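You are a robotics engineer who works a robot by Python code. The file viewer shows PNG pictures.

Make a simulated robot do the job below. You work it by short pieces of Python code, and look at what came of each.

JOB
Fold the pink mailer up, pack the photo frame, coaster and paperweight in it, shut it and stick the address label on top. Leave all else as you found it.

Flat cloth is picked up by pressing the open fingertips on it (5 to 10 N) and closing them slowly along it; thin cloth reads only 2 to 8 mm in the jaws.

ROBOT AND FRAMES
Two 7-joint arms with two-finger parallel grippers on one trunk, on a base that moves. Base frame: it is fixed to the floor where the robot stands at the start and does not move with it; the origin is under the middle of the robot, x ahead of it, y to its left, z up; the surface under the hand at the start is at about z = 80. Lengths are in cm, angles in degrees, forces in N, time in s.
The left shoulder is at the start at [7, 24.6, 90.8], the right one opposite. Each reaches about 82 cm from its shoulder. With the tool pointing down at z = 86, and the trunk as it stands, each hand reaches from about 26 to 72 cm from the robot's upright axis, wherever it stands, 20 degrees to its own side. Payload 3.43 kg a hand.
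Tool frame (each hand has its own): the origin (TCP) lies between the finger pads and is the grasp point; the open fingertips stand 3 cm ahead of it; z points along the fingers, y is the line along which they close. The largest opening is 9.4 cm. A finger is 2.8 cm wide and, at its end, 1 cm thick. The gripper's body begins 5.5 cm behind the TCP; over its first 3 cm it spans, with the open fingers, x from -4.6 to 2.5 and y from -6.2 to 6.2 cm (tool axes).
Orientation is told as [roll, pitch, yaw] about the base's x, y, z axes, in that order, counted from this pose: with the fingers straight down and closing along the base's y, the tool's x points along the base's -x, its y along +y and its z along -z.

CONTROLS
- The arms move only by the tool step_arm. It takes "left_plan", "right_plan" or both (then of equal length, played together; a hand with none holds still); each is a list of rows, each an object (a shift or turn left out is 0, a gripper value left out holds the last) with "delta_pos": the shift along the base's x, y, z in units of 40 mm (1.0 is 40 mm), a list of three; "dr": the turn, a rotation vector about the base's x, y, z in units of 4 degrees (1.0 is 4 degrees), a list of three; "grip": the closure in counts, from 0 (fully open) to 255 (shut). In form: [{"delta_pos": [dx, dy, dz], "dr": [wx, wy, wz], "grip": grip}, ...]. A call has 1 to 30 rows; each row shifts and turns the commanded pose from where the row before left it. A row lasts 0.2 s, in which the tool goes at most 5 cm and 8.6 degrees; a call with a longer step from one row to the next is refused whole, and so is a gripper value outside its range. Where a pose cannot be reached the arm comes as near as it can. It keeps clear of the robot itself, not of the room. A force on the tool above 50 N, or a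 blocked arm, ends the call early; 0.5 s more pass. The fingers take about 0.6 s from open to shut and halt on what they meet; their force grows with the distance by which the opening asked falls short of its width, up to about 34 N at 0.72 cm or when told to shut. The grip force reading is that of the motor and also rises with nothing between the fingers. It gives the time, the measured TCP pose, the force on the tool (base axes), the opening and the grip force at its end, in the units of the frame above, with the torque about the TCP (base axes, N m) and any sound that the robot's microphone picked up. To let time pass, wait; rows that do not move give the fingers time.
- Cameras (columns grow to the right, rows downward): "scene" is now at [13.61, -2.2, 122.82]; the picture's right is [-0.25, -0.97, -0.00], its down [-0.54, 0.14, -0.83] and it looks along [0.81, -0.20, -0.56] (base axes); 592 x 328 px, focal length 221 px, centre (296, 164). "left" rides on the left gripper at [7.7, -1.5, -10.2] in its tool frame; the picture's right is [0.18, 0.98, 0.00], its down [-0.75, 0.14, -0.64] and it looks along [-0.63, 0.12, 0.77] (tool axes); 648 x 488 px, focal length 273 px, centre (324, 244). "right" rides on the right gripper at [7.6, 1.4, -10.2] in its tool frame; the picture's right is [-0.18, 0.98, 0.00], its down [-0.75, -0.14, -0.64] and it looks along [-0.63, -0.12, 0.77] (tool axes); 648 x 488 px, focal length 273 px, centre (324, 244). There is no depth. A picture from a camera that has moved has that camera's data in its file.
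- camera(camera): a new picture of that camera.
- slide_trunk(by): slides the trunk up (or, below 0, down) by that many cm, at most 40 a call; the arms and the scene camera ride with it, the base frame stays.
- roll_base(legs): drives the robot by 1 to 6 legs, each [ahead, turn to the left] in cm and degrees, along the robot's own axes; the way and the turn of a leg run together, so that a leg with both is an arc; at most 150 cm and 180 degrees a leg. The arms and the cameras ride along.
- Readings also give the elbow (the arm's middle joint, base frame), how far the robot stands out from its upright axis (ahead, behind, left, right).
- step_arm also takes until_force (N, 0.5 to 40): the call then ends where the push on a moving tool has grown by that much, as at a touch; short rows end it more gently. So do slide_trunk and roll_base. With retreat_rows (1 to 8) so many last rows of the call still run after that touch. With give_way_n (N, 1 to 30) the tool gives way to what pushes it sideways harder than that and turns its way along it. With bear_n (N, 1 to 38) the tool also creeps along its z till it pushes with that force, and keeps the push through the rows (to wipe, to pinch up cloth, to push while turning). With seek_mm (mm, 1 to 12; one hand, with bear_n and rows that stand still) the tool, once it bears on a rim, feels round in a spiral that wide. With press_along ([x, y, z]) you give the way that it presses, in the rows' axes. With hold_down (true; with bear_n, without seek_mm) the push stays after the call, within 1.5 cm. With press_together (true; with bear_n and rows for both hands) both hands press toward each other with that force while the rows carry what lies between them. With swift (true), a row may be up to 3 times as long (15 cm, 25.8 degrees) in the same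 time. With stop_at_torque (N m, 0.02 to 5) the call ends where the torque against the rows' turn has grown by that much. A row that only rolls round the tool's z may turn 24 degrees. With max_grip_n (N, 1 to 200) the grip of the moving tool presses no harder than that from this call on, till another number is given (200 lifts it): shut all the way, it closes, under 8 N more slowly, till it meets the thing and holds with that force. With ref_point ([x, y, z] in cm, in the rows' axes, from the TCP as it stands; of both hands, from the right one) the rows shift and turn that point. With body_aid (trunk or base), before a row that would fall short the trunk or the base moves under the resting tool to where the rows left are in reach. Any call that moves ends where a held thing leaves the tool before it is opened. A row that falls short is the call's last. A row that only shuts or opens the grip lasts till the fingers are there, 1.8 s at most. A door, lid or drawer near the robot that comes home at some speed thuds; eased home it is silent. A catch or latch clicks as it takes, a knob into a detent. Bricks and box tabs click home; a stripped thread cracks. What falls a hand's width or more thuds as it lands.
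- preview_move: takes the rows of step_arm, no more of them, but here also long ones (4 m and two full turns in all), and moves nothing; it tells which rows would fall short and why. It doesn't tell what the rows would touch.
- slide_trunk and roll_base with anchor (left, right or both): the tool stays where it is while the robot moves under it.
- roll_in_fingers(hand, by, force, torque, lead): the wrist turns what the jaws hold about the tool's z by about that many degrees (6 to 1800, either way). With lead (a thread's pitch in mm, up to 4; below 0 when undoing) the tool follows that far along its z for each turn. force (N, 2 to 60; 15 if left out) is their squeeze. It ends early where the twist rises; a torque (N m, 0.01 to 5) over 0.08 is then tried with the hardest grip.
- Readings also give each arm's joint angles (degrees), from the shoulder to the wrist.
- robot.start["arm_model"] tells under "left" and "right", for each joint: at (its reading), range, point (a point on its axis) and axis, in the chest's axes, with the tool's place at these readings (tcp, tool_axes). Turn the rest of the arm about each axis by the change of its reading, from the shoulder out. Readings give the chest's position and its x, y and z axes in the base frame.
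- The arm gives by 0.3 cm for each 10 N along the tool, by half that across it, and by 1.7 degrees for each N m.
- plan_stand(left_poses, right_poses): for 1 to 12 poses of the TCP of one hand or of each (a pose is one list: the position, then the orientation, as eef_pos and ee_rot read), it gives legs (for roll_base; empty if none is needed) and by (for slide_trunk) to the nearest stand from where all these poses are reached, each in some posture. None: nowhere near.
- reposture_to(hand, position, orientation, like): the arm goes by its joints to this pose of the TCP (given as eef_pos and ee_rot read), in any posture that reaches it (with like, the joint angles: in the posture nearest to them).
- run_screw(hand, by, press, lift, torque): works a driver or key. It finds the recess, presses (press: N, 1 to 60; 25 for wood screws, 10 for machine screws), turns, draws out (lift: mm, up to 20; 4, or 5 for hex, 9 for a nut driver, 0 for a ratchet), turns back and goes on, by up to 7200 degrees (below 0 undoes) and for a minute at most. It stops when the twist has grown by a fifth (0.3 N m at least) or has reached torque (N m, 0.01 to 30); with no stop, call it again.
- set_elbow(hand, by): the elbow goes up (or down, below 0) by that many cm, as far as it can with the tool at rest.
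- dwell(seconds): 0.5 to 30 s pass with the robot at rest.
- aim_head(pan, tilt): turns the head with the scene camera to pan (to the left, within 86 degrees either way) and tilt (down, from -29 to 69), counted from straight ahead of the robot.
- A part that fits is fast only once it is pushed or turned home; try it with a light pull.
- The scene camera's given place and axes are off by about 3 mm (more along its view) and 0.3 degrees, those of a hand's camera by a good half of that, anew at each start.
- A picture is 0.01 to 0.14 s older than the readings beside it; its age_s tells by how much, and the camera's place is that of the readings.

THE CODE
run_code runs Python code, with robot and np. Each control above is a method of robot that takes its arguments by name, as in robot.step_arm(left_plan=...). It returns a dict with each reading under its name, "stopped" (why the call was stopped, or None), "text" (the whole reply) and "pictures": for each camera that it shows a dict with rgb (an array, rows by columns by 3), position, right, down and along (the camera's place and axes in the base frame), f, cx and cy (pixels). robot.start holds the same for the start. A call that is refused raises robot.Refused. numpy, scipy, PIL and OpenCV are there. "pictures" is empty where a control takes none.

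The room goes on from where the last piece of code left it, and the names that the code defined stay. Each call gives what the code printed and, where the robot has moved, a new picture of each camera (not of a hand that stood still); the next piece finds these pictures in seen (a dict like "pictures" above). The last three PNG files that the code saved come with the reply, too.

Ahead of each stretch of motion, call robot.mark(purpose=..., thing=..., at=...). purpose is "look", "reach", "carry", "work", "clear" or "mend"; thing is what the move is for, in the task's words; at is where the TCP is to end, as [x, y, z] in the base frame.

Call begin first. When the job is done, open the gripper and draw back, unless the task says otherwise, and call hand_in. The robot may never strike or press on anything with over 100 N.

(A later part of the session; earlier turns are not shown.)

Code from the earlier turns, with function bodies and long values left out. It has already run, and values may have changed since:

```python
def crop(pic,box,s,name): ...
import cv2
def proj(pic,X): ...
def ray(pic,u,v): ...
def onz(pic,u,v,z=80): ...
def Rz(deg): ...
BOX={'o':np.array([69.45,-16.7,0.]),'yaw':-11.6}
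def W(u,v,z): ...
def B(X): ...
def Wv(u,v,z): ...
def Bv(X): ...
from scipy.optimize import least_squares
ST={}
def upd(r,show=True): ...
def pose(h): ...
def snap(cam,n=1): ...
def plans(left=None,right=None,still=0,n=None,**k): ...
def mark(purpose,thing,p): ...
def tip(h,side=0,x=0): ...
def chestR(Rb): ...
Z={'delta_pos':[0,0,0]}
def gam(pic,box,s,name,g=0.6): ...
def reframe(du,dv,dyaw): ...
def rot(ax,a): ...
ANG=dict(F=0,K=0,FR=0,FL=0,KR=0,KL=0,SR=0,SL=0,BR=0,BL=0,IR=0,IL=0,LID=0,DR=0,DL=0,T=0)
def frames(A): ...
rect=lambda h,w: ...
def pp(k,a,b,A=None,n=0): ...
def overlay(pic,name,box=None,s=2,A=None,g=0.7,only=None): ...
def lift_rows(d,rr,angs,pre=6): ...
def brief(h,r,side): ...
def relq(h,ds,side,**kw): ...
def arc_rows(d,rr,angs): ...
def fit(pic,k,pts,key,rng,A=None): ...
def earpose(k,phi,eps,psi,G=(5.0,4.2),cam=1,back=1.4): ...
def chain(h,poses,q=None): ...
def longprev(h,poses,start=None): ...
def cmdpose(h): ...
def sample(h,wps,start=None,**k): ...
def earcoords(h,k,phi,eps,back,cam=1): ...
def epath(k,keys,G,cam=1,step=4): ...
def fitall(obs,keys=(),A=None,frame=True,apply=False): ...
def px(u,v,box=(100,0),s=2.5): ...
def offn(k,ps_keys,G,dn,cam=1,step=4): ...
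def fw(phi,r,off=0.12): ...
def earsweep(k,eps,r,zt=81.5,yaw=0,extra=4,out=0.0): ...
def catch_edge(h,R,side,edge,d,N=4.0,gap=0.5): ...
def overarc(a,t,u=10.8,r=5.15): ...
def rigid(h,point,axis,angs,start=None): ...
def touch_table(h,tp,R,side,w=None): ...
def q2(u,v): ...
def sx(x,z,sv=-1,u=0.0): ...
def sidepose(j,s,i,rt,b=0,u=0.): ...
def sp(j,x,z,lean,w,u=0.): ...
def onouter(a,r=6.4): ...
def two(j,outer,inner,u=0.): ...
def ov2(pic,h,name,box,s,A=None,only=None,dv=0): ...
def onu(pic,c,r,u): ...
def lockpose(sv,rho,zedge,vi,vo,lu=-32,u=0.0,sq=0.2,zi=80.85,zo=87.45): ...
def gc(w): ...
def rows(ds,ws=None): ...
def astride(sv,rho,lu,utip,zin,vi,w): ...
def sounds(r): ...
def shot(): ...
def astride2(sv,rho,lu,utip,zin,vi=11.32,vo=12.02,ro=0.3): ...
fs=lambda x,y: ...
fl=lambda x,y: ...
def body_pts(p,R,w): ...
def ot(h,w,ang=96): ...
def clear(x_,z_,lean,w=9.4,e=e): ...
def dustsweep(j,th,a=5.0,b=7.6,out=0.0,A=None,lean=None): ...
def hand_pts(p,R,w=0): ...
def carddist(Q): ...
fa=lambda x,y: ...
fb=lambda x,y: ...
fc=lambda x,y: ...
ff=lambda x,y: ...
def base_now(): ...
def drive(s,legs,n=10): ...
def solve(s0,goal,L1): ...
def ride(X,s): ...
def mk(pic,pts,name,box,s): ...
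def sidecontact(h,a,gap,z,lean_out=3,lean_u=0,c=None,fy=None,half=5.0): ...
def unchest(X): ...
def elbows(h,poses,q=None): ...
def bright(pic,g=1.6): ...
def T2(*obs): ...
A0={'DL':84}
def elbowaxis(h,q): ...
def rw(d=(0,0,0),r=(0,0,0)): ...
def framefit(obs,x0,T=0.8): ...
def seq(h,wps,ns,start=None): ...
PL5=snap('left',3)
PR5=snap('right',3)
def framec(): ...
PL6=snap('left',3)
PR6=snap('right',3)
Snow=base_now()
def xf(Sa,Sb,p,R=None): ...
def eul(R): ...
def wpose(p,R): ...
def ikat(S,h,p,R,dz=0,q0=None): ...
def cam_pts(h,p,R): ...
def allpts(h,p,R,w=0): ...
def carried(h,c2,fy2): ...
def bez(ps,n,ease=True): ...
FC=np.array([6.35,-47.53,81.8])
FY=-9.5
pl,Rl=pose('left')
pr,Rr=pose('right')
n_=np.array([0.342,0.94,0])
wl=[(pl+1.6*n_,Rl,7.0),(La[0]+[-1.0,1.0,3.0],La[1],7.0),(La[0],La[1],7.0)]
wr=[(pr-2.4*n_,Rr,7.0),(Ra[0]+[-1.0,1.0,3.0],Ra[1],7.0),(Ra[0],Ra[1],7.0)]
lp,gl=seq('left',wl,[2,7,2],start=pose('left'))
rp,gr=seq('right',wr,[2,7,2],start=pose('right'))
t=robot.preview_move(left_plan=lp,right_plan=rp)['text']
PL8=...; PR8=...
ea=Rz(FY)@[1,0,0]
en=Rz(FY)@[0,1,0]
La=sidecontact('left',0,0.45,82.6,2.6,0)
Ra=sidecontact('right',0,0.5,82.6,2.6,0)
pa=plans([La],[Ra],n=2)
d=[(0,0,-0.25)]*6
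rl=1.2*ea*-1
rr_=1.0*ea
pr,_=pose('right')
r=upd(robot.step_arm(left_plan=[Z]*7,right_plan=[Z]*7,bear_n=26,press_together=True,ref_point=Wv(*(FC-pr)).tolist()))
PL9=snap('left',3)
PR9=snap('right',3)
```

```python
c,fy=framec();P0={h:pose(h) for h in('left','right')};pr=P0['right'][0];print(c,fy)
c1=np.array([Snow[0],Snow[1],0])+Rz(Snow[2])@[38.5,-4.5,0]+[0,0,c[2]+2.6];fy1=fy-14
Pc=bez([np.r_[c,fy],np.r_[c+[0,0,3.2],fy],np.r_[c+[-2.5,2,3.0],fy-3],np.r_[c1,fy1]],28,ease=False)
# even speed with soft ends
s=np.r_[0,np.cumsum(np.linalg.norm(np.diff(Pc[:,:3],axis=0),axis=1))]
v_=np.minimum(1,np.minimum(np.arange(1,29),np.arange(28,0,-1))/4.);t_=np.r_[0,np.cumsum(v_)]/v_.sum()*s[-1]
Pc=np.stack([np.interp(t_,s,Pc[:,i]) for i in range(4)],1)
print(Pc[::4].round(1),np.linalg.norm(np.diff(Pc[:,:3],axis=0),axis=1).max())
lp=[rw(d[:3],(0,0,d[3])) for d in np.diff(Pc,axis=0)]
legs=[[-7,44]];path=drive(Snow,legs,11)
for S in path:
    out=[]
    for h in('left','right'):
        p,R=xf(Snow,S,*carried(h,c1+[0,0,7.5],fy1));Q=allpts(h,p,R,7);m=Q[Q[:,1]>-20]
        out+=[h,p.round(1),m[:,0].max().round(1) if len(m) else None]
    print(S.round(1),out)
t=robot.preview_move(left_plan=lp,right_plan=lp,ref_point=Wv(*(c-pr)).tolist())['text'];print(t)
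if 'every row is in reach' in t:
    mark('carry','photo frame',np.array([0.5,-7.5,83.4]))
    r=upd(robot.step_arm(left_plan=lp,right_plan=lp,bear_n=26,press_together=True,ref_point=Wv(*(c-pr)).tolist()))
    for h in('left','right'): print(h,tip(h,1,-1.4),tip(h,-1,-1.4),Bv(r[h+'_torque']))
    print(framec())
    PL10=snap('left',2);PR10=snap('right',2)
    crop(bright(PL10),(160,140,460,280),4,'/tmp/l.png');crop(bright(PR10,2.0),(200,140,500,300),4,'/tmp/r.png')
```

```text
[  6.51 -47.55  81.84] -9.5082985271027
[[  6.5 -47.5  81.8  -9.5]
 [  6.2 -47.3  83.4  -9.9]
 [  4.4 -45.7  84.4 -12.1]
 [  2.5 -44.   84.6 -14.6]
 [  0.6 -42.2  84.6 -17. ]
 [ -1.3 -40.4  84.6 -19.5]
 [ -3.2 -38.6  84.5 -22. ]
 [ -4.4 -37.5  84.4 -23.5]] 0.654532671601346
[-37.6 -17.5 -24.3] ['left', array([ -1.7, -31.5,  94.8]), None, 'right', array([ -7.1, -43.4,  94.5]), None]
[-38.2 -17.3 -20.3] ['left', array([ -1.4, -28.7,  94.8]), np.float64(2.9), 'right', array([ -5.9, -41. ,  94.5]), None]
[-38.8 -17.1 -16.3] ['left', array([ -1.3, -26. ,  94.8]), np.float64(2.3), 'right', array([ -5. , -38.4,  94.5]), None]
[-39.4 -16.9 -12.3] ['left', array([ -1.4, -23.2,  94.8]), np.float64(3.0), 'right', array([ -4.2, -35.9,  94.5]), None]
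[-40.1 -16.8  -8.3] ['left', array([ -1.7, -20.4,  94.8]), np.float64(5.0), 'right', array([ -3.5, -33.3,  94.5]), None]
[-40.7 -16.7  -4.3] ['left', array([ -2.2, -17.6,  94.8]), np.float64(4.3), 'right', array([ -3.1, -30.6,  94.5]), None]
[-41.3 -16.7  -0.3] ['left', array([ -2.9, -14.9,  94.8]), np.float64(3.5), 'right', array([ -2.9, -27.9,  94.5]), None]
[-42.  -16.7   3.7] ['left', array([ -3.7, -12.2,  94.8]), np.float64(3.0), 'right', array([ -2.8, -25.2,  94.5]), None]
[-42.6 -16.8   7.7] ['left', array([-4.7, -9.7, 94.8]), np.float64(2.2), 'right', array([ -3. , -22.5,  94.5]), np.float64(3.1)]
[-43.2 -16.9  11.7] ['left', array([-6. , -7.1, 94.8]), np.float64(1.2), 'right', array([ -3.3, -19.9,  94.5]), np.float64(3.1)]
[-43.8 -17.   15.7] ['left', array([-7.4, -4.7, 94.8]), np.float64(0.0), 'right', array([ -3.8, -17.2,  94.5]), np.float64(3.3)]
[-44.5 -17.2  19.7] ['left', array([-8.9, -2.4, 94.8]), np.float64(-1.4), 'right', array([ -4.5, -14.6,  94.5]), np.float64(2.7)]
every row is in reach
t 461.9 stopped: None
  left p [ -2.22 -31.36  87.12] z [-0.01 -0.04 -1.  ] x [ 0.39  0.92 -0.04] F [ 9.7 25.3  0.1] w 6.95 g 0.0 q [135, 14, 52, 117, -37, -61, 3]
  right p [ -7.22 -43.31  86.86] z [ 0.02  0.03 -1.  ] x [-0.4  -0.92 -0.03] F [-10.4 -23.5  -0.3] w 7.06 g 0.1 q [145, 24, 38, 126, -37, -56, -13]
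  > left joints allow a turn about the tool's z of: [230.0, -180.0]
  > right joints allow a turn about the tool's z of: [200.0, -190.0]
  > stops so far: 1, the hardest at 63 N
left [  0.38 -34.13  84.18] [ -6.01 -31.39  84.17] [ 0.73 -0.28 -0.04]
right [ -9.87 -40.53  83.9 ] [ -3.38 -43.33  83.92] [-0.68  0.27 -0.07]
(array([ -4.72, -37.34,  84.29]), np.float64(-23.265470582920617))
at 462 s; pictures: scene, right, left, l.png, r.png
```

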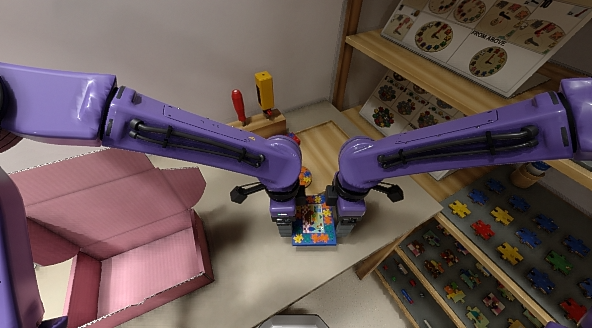

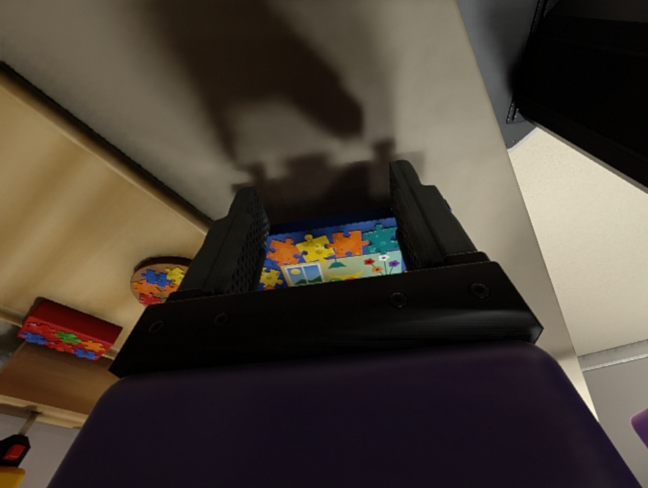

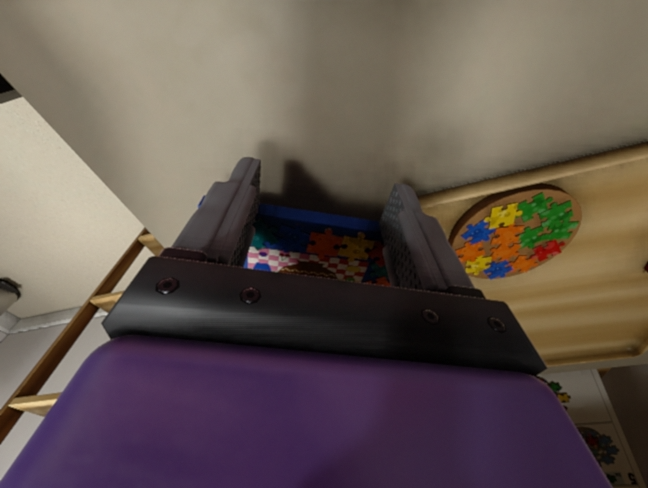

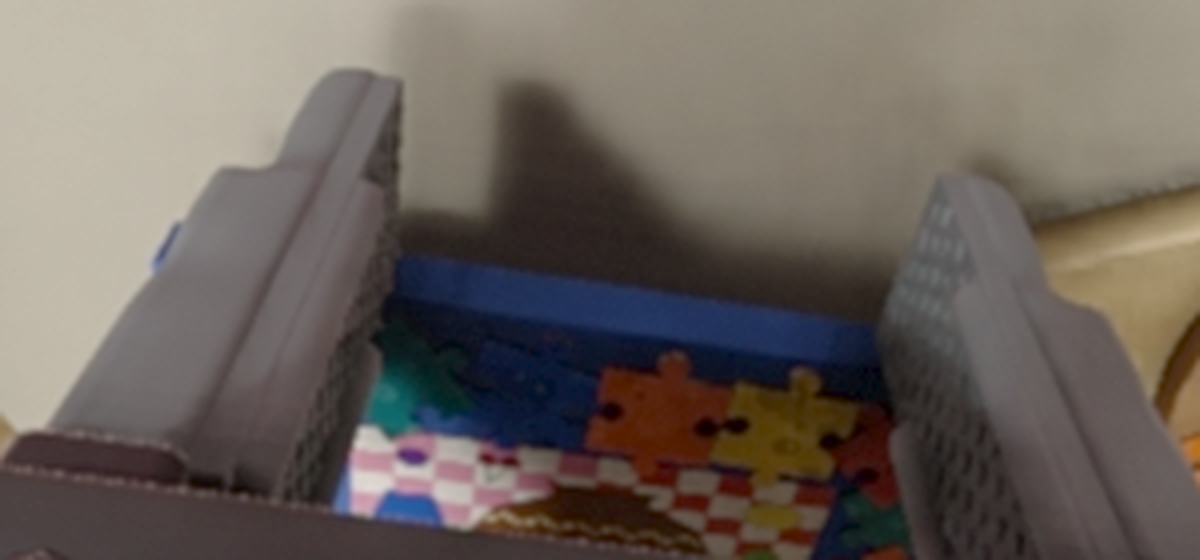

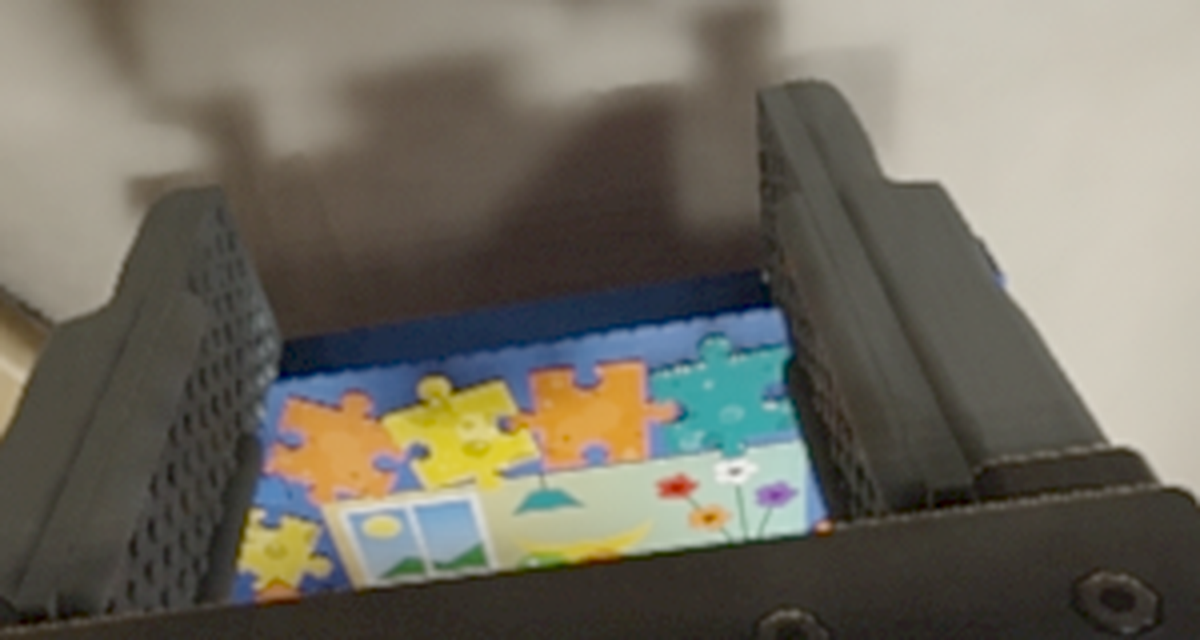

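```python
def shift(a,b,box):
    A_=cv2.cvtColor(bright(a,2.2)['rgb'][box[1]:box[3],box[0]:box[2]],cv2.COLOR_RGB2LAB).astype(np.float32)
    B_=cv2.cvtColor(bright(b,2.2)['rgb'][box[1]:box[3],box[0]:box[2]],cv2.COLOR_RGB2LAB).astype(np.float32)
    a_=A_[...,2]-A_[...,2].mean();b_=B_[...,2]-B_[...,2].mean();M=np.eye(2,3,dtype=np.float32)
    cc,M=cv2.findTransformECC(a_,b_,M,cv2.MOTION_TRANSLATION,(3,100,1e-5),None,3)
    return M[:,2].round(2),round(cc,2)
bl=(290,224,374,262);br=(275,228,392,268)
print('hold 1',shift(PL5,PL6,bl),shift(PR5,PR6,br))
print('hold 2',shift(PL9,PL10,bl),shift(PR9,PR10,br))
print('1->2',shift(PL5,PL10,bl),shift(PR5,PR10,br))
# pixels per cm of slip
p,R=pose('left');e=p+R@np.array([-1.4,0,2.5]);print(proj(PL10,W(*e)),proj(PL10,W(*(e-[0,0,0.5]))))
p,R=pose('right');e=p+R@np.array([-1.4,0,2.5]);print(proj(PR10,W(*e)),proj(PR10,W(*(e-[0,0,0.5]))))
r=upd(robot.dwell(seconds=2),False);PL11=snap('left',2);PR11=snap('right',2)
print('rest',shift(PL10,PL11,bl),shift(PR10,PR11,br),ST['left_contact_force'],ST['right_contact_force'])
```

```text
hold 1 (array([ 0.01, -0.12], dtype=float32), 0.99) (array([ 0.06, -0.35], dtype=float32), 0.99)
hold 2 (array([ 2.23, -1.65], dtype=float32), 0.99) (array([-0.45, -2.35], dtype=float32), 0.99)
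1->2 (array([13.72, -0.06], dtype=float32), 0.98) (array([-9.21,  1.21], dtype=float32), 0.96)
[313.98 224.81] [314.25 219.53]
[325.4  225.79] [325.33 220.55]
rest (array([-0.06, -0.06], dtype=float32), 1.0) (array([-0.01,  0.02], dtype=float32), 1.0) [15.7, 20.0, 0.1] [-15.7, -19.4, -0.5]
at 464 s; pictures: scene
```

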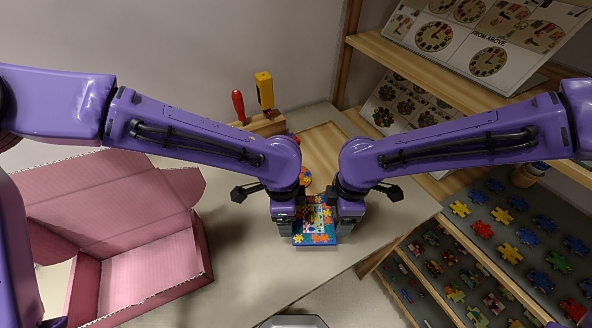

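```python
c,fy=framec();P0={h:pose(h) for h in('left','right')};pr=P0['right'][0];print(c,fy)
n=15;v_=np.minimum(1,np.minimum(np.arange(1,n+1),np.arange(n,0,-1))/3.);dth=-20.0*v_/v_.sum()
lp=[rw((0,0,0),(0,0,d)) for d in dth]
for h in('left','right'): elbows(h,[carried(h,c,fy-20)])
t=robot.preview_move(left_plan=lp,right_plan=lp,ref_point=Wv(*(c-pr)).tolist())['text'];print(t)
if 'every row is in reach' in t:
    r=upd(robot.step_arm(left_plan=lp,right_plan=lp,bear_n=26,press_together=True,ref_point=Wv(*(c-pr)).tolist()))
    for h in('left','right'): print(h,tip(h,1,-1.4),tip(h,-1,-1.4),Bv(r[h+'_torque']))
    print(framec())
    PL12=snap('left',2);PR12=snap('right',2)
    print('slip',shift(PL10,PL12,bl),shift(PR10,PR12,br))
```

```text
[ -4.73 -37.35  84.3 ] -23.415078006076282
left [ -0.3 -32.6  87.1] [129.  16.  55. 112. -39. -68. -16.] 0.0 elbow [  2.6  -2.4 121.6] wrist [  0.1 -32.  106.1]
right [ -9.1 -42.1  86.9] [152.  18.  35. 131. -33. -49.   4.] 0.0 elbow [-30.3 -56.1 128.6] wrist [ -9.6 -42.5 105.8]
every row is in reach
t 467.5 stopped: None
  left p [ -0.46 -32.64  87.05] z [-0.02 -0.03 -1.  ] x [ 0.69  0.73 -0.03] F [16.4 17.9  0.1] w 6.96 g 0.2 q [129, 16, 55, 112, -38, -68, -16]
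  right p [ -9.44 -41.88  86.85] z [ 0.03  0.02 -1.  ] x [-0.69 -0.73 -0.03] F [-16.5 -18.7  -0.3] w 7.07 g 0.5 q [152, 18, 35, 131, -33, -48, 4]
  > left joints allow a turn about the tool's z of: [210.0, -190.0]
  > right joints allow a turn about the tool's z of: [220.0, -210.0]
  > stops so far: 1, the hardest at 63 N
left [  1.04 -36.12  84.1 ] [ -4.03 -31.35  84.1 ] [ 0.62 -0.43 -0.12]
right [-10.97 -38.38  83.88] [ -5.83 -43.24  83.92] [-0.56  0.46 -0.07]
(array([ -4.95, -37.27,  84.25]), np.float64(-43.37062760654964))
slip (array([-1.83, -1.58], dtype=float32), 0.99) (array([0.07, 0.03], dtype=float32), 1.0)
at 467 s; pictures: scene, right, left
```

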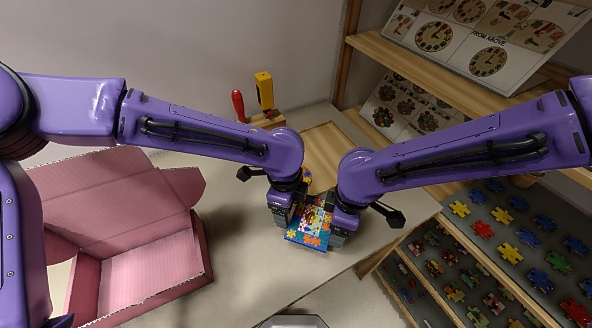

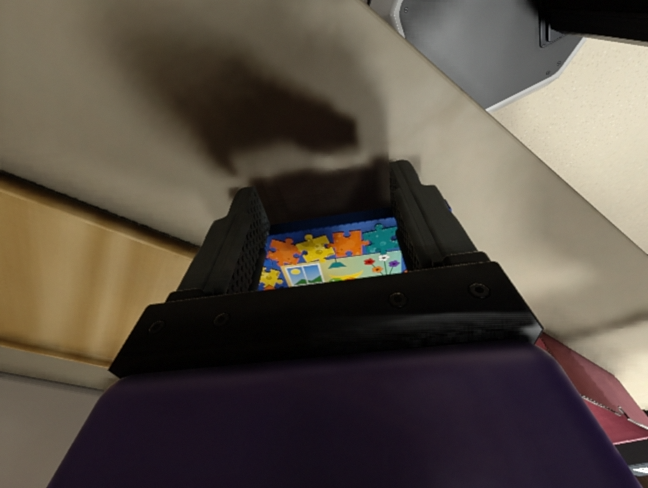

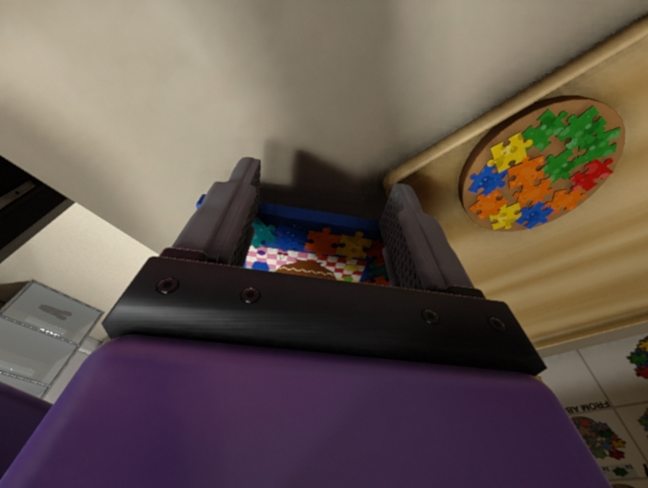

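```python
def framepose():
    c,fy=framec();return c+Rz(fy)@[0.62,0,0],fy
cF,fy=framepose();Snow=base_now();P0={h:pose(h) for h in('left','right')}
relF=Rz(-Snow[2])@(cF-[Snow[0],Snow[1],0]);hf=Snow[2]-fy
TGT=np.array([0.2,-1.8]);Sf=np.r_[TGT-(Rz(hf)@relF)[:2],hf];print(relF,Sf)
def f(x): return drive(Snow,[[x[0],10],[0,hf-Snow[2]-10],[x[1],0]],20)[-1][:2]-Sf[:2]
x=least_squares(f,[-10,10]).x;legs=[[x[0],10],[0,hf-Snow[2]-10],[x[1],0]];print(legs)
for S in drive(Snow,legs,4):
    out=[]
    for h in('left','right'):
        p,R=xf(Snow,S,*P0[h]);Q=allpts(h,p+[0,0,7],R,7);m=Q[Q[:,1]>-20];dl=Q[(Q[:,1]>9.5)&(Q[:,1]<13)&(Q[:,2]<103)]
        out+=[h,p.round(1),float(m[:,0].max().round(1)) if len(m) else None,float(dl[:,0].max().round(1)) if len(dl) else None]
    print(S.round(1),out)
r=upd(robot.roll_base(legs=[[float(legs[0][0]),10.0]]))
print(base_now(),framepose())
PL13=snap('left',2);PR13=snap('right',2)
print('slip',shift(PL12,PL13,bl),shift(PR12,PR13,br))
```

```text
[38.51 -4.75 84.25] [-37.75  -9.88  19.06]
[[np.float64(-11.697688868468507), 10], [0, np.float64(33.37062760654964)], [np.float64(11.538173900497396), 0]]
[-37.6 -17.5 -24.3] ['left', array([ -0.5, -32.6,  87. ]), None, None, 'right', array([ -9.4, -41.9,  86.8]), None, None]
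[-40.3 -16.4 -21.8] ['left', array([ -2.5, -29.9,  87. ]), 1.6, None, 'right', array([-11.1, -39.5,  86.8]), None, None]
[-43.1 -15.3 -19.3] ['left', array([ -4.7, -27.2,  87.1]), 2.7, None, 'right', array([-12.9, -37.2,  86.9]), None, None]
[-45.8 -14.4 -16.8] ['left', array([ -7. , -24.6,  87. ]), 0.0, None, 'right', array([-14.7, -34.9,  86.8]), None, None]
[-48.7 -13.6 -14.3] ['left', array([ -9.4, -22.1,  87. ]), -2.8, None, 'right', array([-16.7, -32.8,  86.8]), None, None]
[-48.7 -13.6  -6. ] ['left', array([ -8.6, -16.3,  87. ]), -1.4, None, 'right', array([-14.2, -27.9,  86.8]), None, None]
[-48.7 -13.6   2.4] ['left', array([ -8.7, -10.5,  87. ]), -1.6, None, 'right', array([-12.5, -22.8,  86.8]), -7.2, None]
[-48.7 -13.6  10.7] ['left', array([-9.5, -4.7, 87. ]), -2.7, None, 'right', array([-11.6, -17.4,  86.8]), -4.6, None]
[-48.7 -13.6  19.1] ['left', array([-11.2,   0.9,  87. ]), -4.8, -10.4, 'right', array([-11.4, -12. ,  86.8]), -5.1, None]
[-45.9 -12.7  19.1] ['left', array([-8.5,  1.8, 87. ]), -2.1, -7.6, 'right', array([ -8.7, -11.1,  86.8]), -2.3, None]
[-43.2 -11.8  19.1] ['left', array([-5.8,  2.8, 87. ]), 0.6, None, 'right', array([ -6. , -10.1,  86.8]), 0.4, None]
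[-40.5 -10.8  19.1] ['left', array([-3.1,  3.7, 87. ]), 3.3, -2.2, 'right', array([-3.2, -9.2, 86.8]), 3.1, None]
[-37.7  -9.9  19.1] ['left', array([-0.3,  4.6, 87. ]), 6.1, 0.6, 'right', array([-0.5, -8.2, 86.8]), 5.9, None]
t 469.1 stopped: None
  left p [ -9.39 -22.05  87.22] z [-0.02 -0.03 -1.  ] x [ 0.55  0.84 -0.04] F [13.5 22.2  0.1] w 6.96 g 0.0 q [129, 16, 55, 112, -39, -68, -16]
  right p [-16.73 -32.68  86.91] z [ 0.02  0.02 -1.  ] x [-0.55 -0.83 -0.03] F [-13.9 -23.2  -0.1] w 7.07 g 0.4 q [152, 18, 35, 131, -33, -48, 4]
  > stops so far: 1, the hardest at 63 N
[-48.52 -13.58 -14.62] (array([-12.54, -27.72,  84.36]), np.float64(-33.36514572830963))
slip (array([-0.96, -0.17], dtype=float32), 0.99) (array([0.03, 0.  ], dtype=float32), 1.0)
at 469 s; pictures: scene, right, left
```

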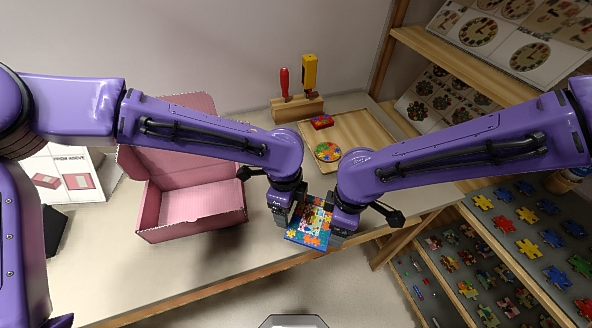

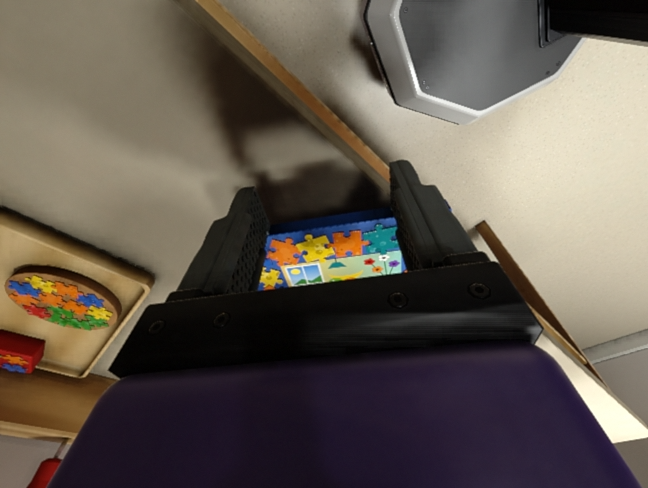

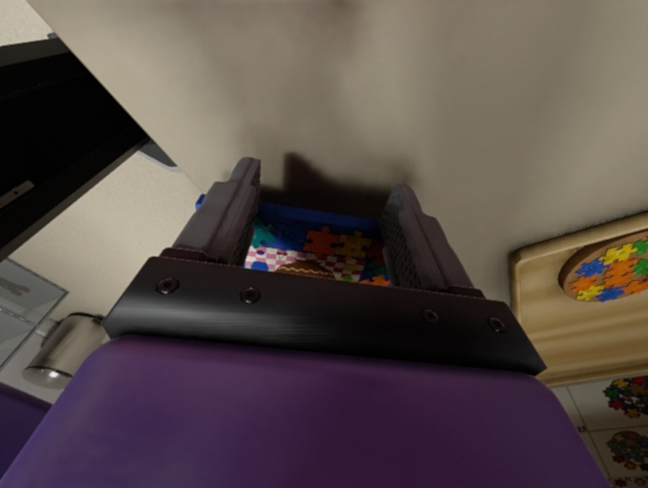

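```python
r=upd(robot.slide_trunk(by=5.6),False)
print(framepose(),Bv(ST['left_contact_force']),r['stopped'])
PL14=snap('left',2);PR14=snap('right',2)
s1=shift(PL13,PL14,bl);s2=shift(PR13,PR14,br);print('slip',s1,s2)
if abs(s1[0][1])<1.0 and abs(s2[0][1])<1.5 and np.linalg.norm(ST['left_contact_force'])>18:
    cF,fy=framepose()
    r=upd(robot.roll_base(legs=[[0,float(-fy)]]))
    print(base_now(),framepose())
    PL15=snap('left',3);PR15=snap('right',3);PS15=snap('scene',4)
    print('slip',shift(PL14,PL15,bl),shift(PR14,PR15,br))
    overlay(bright(PL15),'/tmp/l.png',(324,0,648,330),3,{**ANG,**A0});overlay(bright(PR15),'/tmp/r.png',(0,0,324,330),3,{**ANG,**A0})
```

```text
(array([-12.38, -27.78,  89.84]), np.float64(-33.31325876540883)) [14.76 21.38 -0.4 ] None
slip (array([-0.02, -0.08], dtype=float32), 1.0) (array([-0.02,  0.04], dtype=float32), 1.0)
t 472.8 stopped: None
  left p [-11.1    0.59  92.8 ] z [ 0.   -0.04 -1.  ] x [ 0.    1.   -0.04] F [-0.3 26.2  0.2] w 6.96 g 0.0 q [130, 16, 55, 112, -38, -68, -16]
  right p [-11.32 -12.36  92.48] z [ 0.    0.03 -1.  ] x [-0.   -1.   -0.03] F [ -0.8 -25.5  -0.8] w 7.07 g 0.1 q [152, 18, 35, 131, -33, -48, 4]
  > stops so far: 1, the hardest at 63 N
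[-48.57 -13.98  18.78] (array([-10.58,  -5.89,  89.94]), np.float64(-0.21317086031270704))
slip (array([ 0.04, -0.38], dtype=float32), 0.96) (array([-0.02, -0.01], dtype=float32), 0.99)
at 473 s; pictures: scene, right, left, l.png, r.png
```

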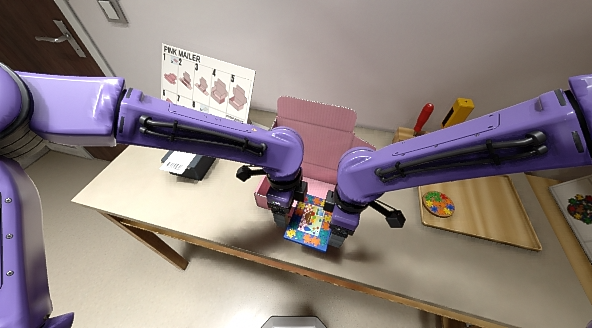

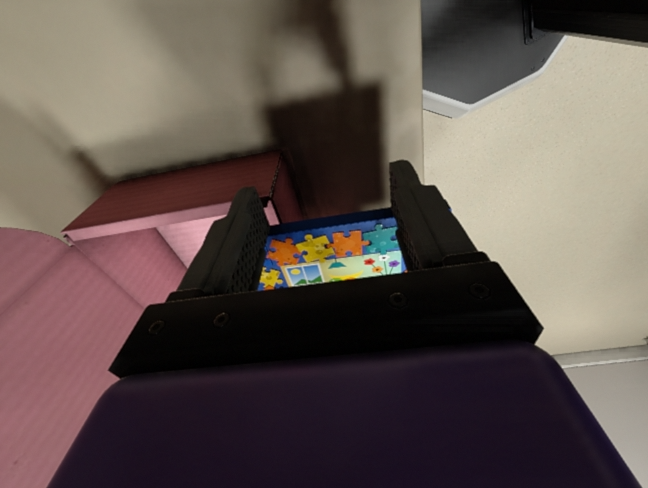

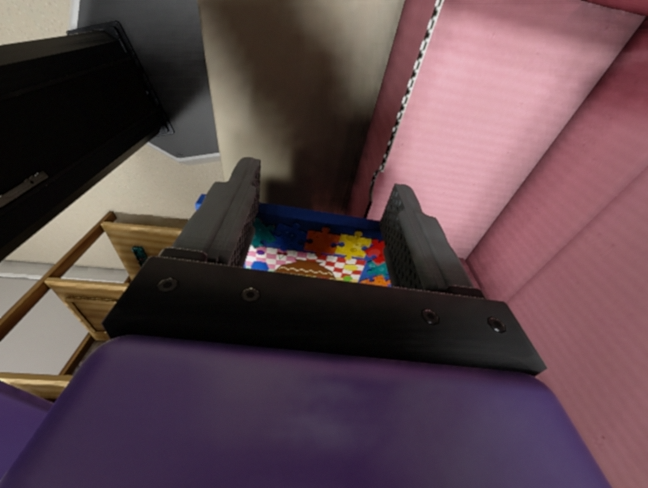

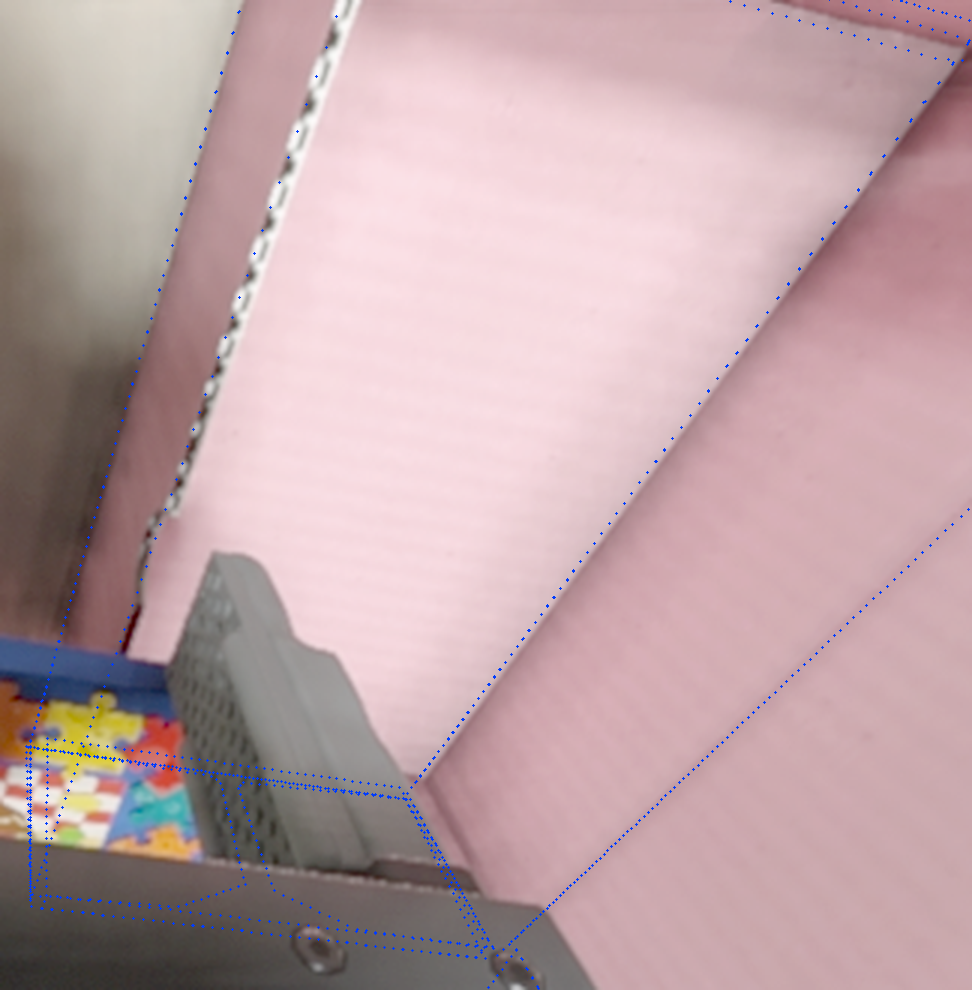

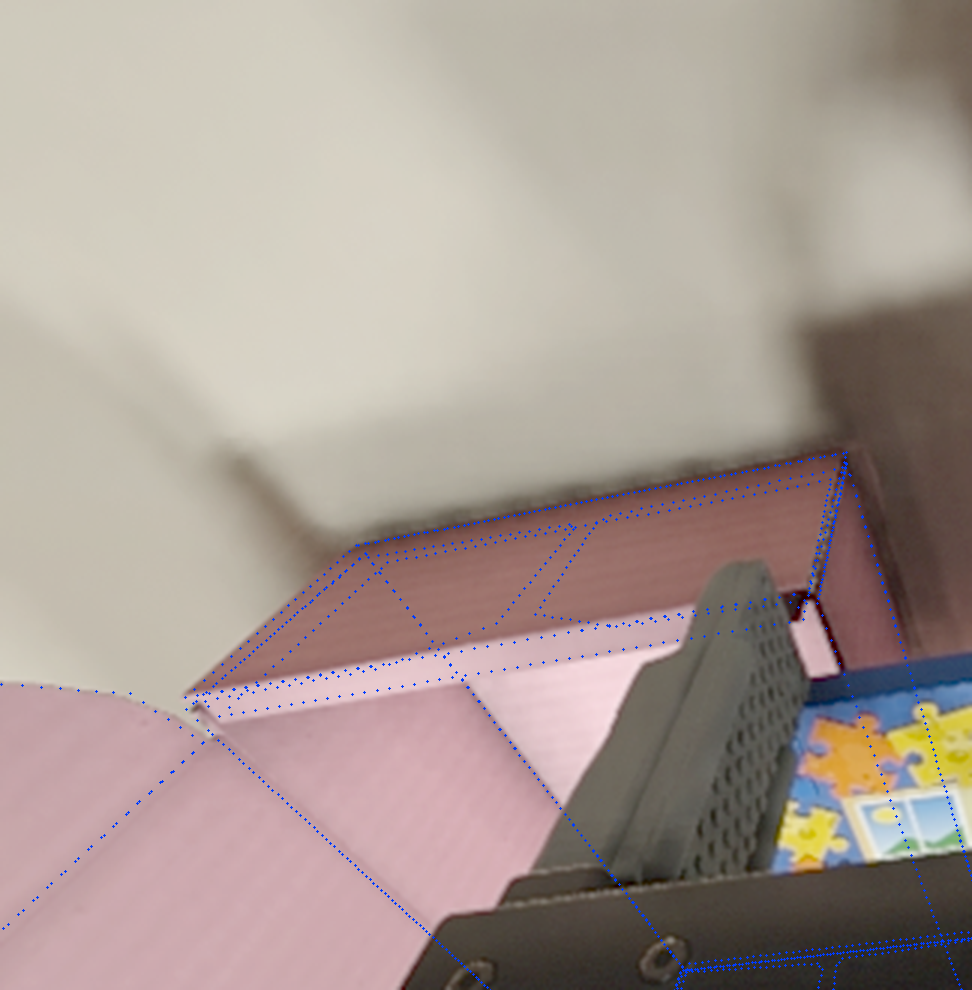

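```python
cF,fy=framepose();S=base_now();L_=(0.25-cF[0])/np.cos(np.radians(S[2]))
r=upd(robot.roll_base(legs=[[float(L_),0.0]]))
print(base_now(),framepose())
PL16=snap('left',3);PR16=snap('right',3);PS16=snap('scene',4)
print('slip',shift(PL15,PL16,bl),shift(PR15,PR16,br))
cF,fy=framepose()
fp=[cF+Rz(fy)@[a,b,0.3] for a in(-6.5,6.5) for b in(-5,5)]
overlay(bright(PL16),'/tmp/l.png',(60,0,648,330),2,{**ANG,**A0});overlay(bright(PR16),'/tmp/r.png',(60,0,588,330),2,{**ANG,**A0})
mk(bright(PS16),fp,'/tmp/s.png',(220,140,400,280),6)
```

```text
t 474.4 stopped: None
  left p [-0.26  4.23 92.65] z [-0.   -0.04 -1.  ] x [ 0.    1.   -0.04] F [ 0.1 26.2  0. ] w 6.96 g 0.0 q [130, 16, 55, 112, -38, -68, -16]
  right p [-0.42 -8.66 92.42] z [ 0.    0.03 -1.  ] x [-0.01 -1.   -0.03] F [  0.3 -26.1  -0.7] w 7.07 g 0.4 q [152, 18, 35, 131, -33, -48, 4]
  > stops so far: 1, the hardest at 63 N
[-37.81 -10.04  18.38] (array([ 0.28, -2.22, 89.84]), np.float64(-0.26728638688554396))
slip (array([-0.03, -0.09], dtype=float32), 0.98) (array([-0.02, -0.03], dtype=float32), 1.0)
at 475 s; pictures: scene, right, left, l.png, r.png, s.png
```

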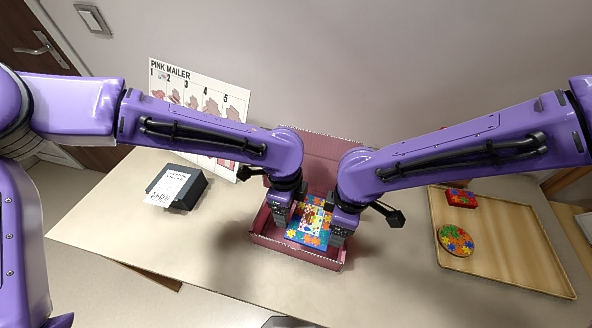

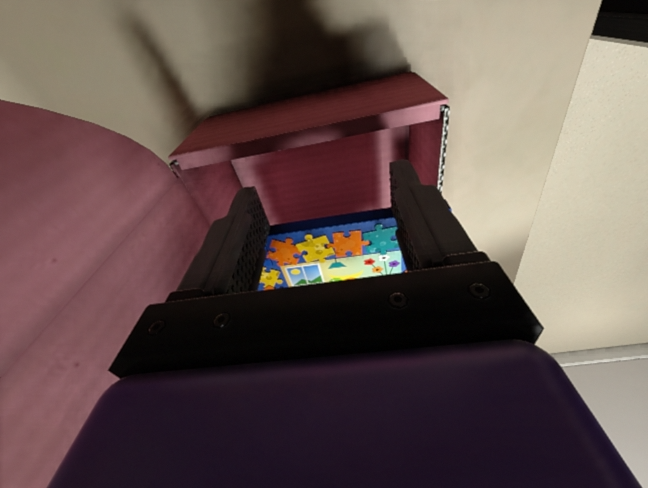

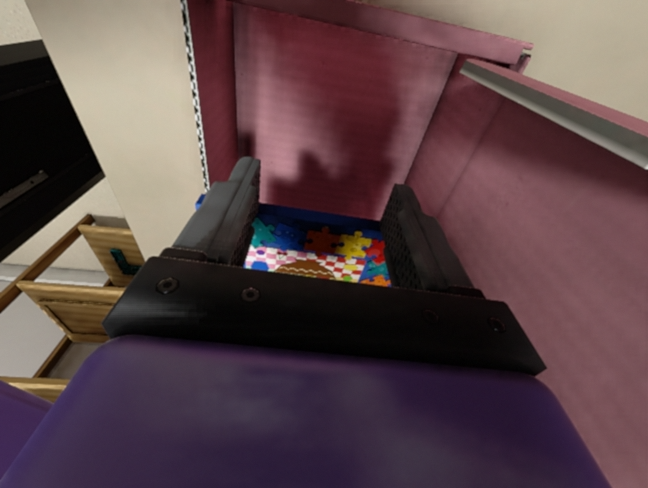

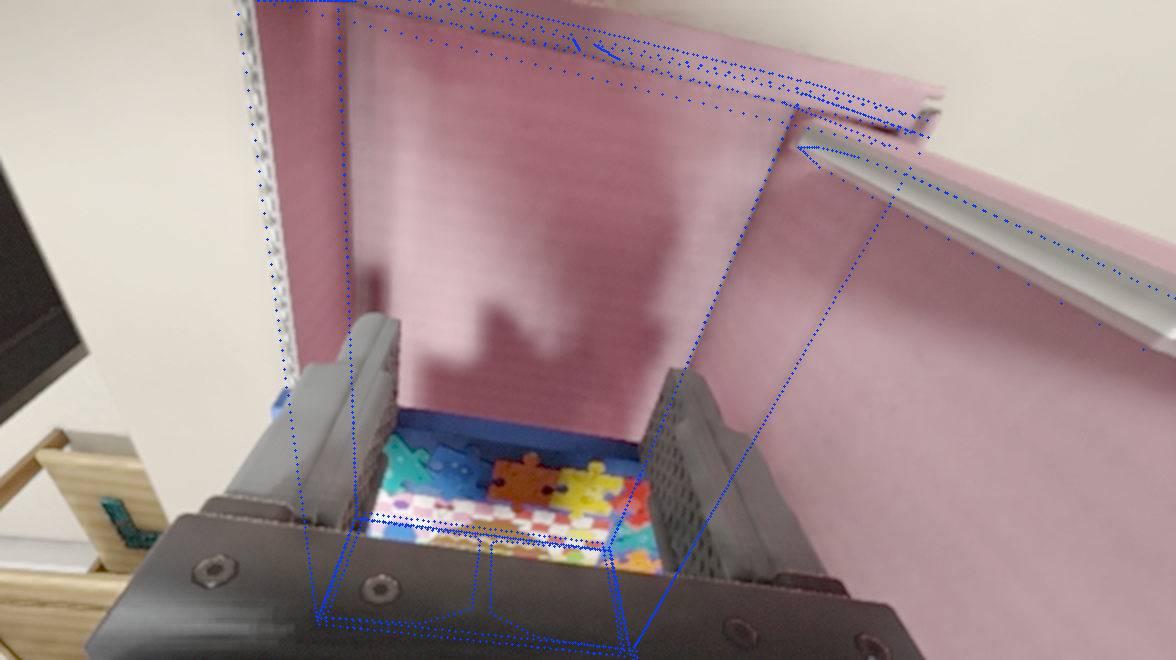

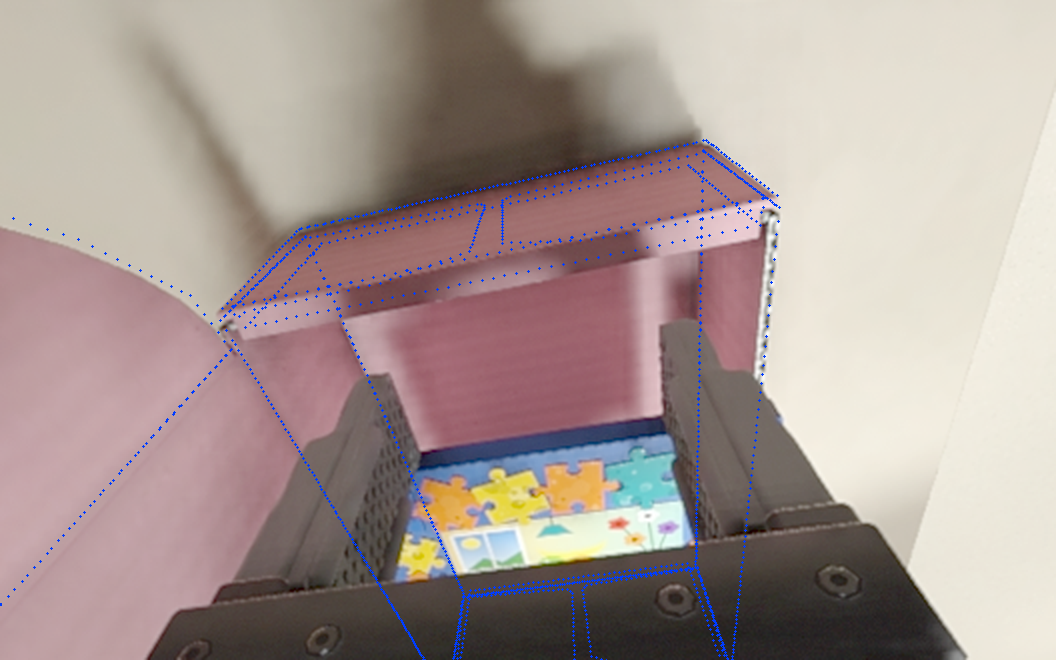

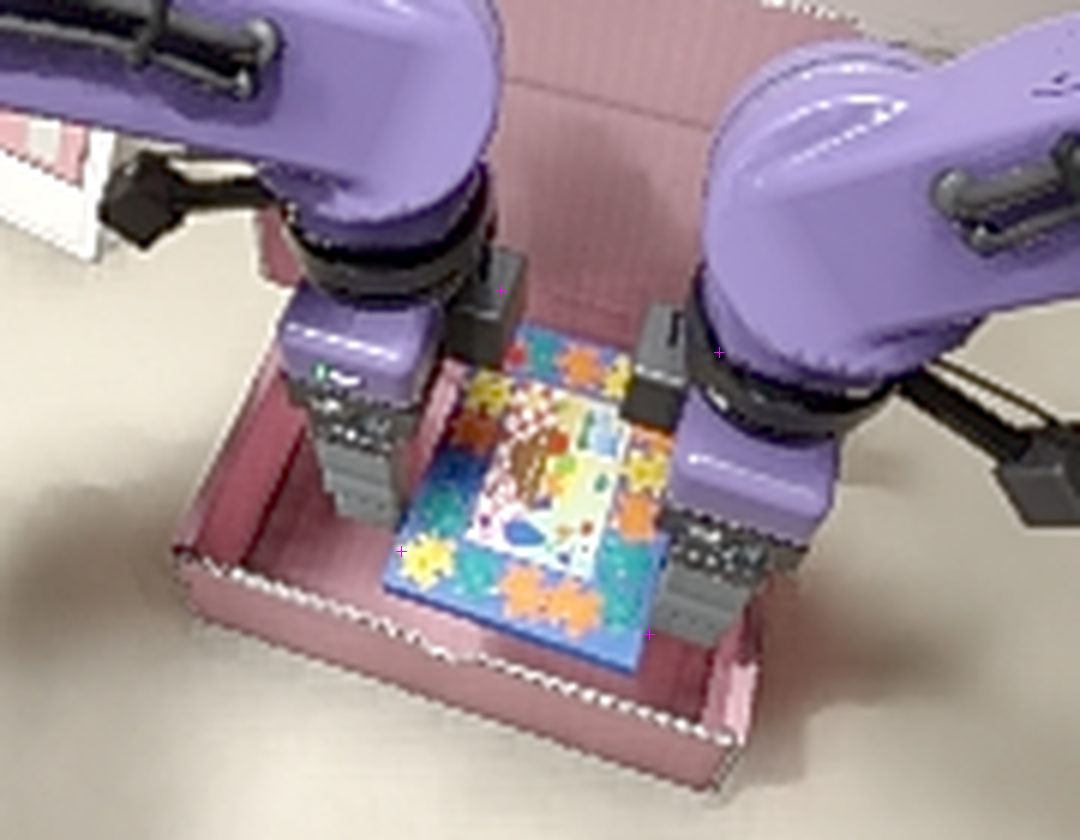

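```python
def handpose_of(pic,h):
    # hand pose at the time of a picture, from the camera's place and axes
    p,R=pose(h);ref=PL16 if h=='left' else PR16
    Cw=np.array([ref['right'],ref['down'],ref['along']]).T;Cp=np.array([pic['right'],pic['down'],pic['along']]).T
    Q=Cp@Cw.T;Rw=Rz(BOX['yaw'])@R
    return B(Q@(W(*p)-ref['position'])+pic['position']),Rz(BOX['yaw']).T@Q@Rw
def intool(pic,h,x,y,xt=-1.4):
    p,R=handpose_of(pic,h);o=R.T@(B(pic['position'])-p);d=R.T@Bv(ray(pic,x,y));return (o+d*(xt-o[0])/d[0]).round(2)
print('hold1 NL',intool(PL5,'left',181.3,204),'NR',intool(PR5,'right',461.3,206.5))
print('hold2 NL',intool(PL9,'left',160+138/4,140+272/4),'NR',intool(PR9,'right',200+1012/4,140+292/4))
for nm,x,y in(('NL',220+385/6,140+582/6),('NR',220+632/6,140+665/6),('far edge',220+580/6,140+337/6)): print(nm,B(onz(PS16,x,y,90.14)).round(2))
for nm,x,y in(('FLtop',220+176/6,140+552/6),('FRtop',220+742/6,140+745/6)): print(nm,B(onz(PS16,x,y,87.45)).round(2))
for nm,x,y in(('FLbot',220+192/6,140+617/6),('FRbot',220+718/6,140+790/6)): print(nm,B(onz(PS16,x,y,80)).round(2))
overlay(bright(PS16),'/tmp/s.png',(220,140,400,280),6,{**ANG,**A0})
```

```text
hold1 NL [-1.4  -7.64  2.51] NR [-1.4   7.46  2.16]
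hold2 NL [-1.4  -6.9   2.32] NR [-1.4   6.86  1.7 ]
NL [-7.54  3.01 90.14]
NR [-7.57 -6.83 90.14]
far edge [ 5.58 -1.26 90.14]
FLtop [-8.14 12.15 87.45]
FRtop [ -8.16 -11.52  87.45]
FLbot [-8.22 12.63 80.  ]
FRbot [ -7.8  -11.66  80.  ]
at 475 s; pictures: s.png
```

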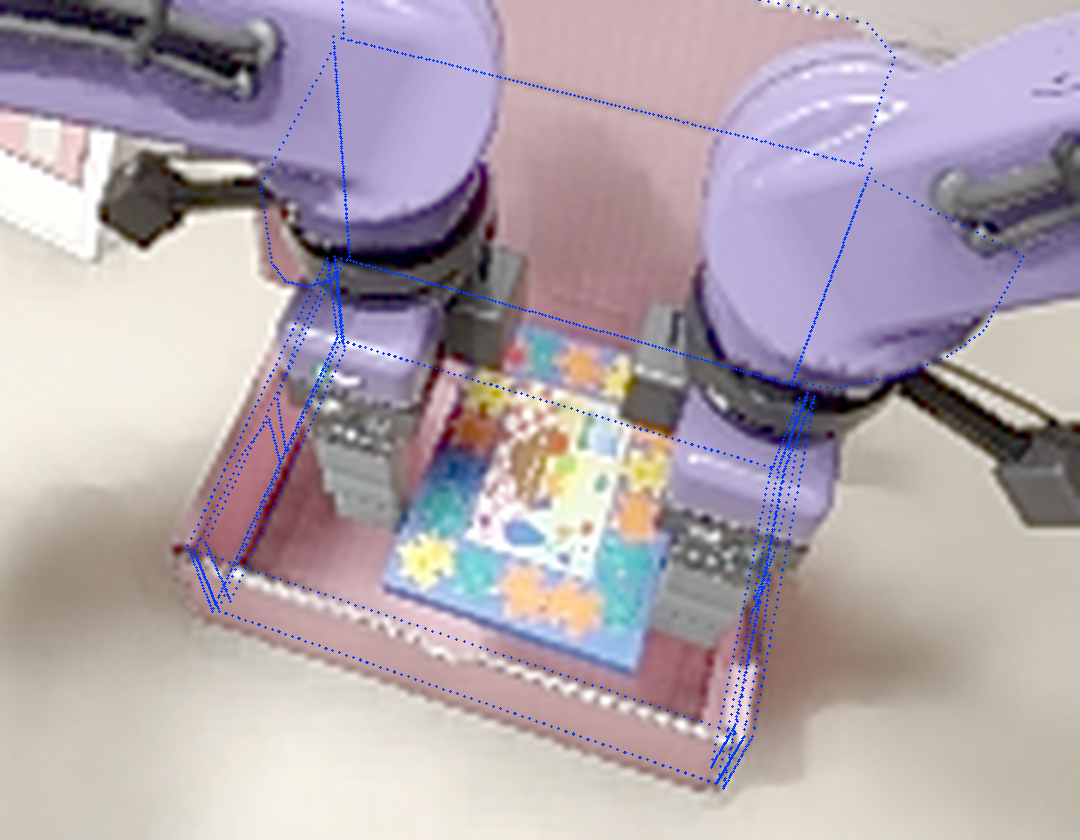

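```python
def framepose():
    c,fy=framec();return c+Rz(fy)@[-0.45,0,0],fy
r=upd(robot.roll_base(legs=[[0.8,0.0]]),False)
print(base_now(),framepose(),Bv(ST['left_contact_force']))
cF,fy=framepose()
if -0.35<cF[0]<0.45:
    zt=min(tip('right',1,-1.4)[2],tip('left',1,-1.4)[2]);print(zt)
    r=upd(robot.slide_trunk(by=float(80.3-zt),until_force=7))
    print(framepose())
    for h in('left','right'): print(h,tip(h,1,-1.4),tip(h,-1,-1.4))
    PL17=snap('left',2);PR17=snap('right',2)
    print('slip',shift(PL16,PL17,bl),shift(PR16,PR17,br))
```

```text
[-36.76  -9.78  18.38] (array([-0.1 , -1.95, 89.81]), np.float64(-0.31317086031271685)) [ 0.58 25.78  0.3 ]
89.37929325723638
t 482.1 stopped: None
  left p [ 0.52  4.61 83.73] z [ 0.01 -0.04 -1.  ] x [ 0.01  1.   -0.04] F [-0.3 25.5 -0.1] w 6.96 g 0.1 q [129, 16, 55, 112, -39, -68, -16]
  right p [ 0.2  -8.52 83.37] z [ 0.    0.03 -1.  ] x [-0.01 -1.   -0.03] F [ -0.1 -25.7  -1.6] w 7.07 g 0.3 q [152, 18, 35, 131, -33, -48, 4]
  > stops so far: 1, the hardest at 63 N
(array([-0.07, -1.96, 80.85]), np.float64(-0.31293588845597603))
left [ 4.01  3.08 80.8 ] [-2.95  3.11 80.77]
right [-3.31 -7.01 80.4 ] [ 3.76 -7.05 80.43]
slip (array([0.27, 0.05], dtype=float32), 0.99) (array([0.24, 0.83], dtype=float32), 0.63)
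at 482 s; pictures: scene, right, left
```

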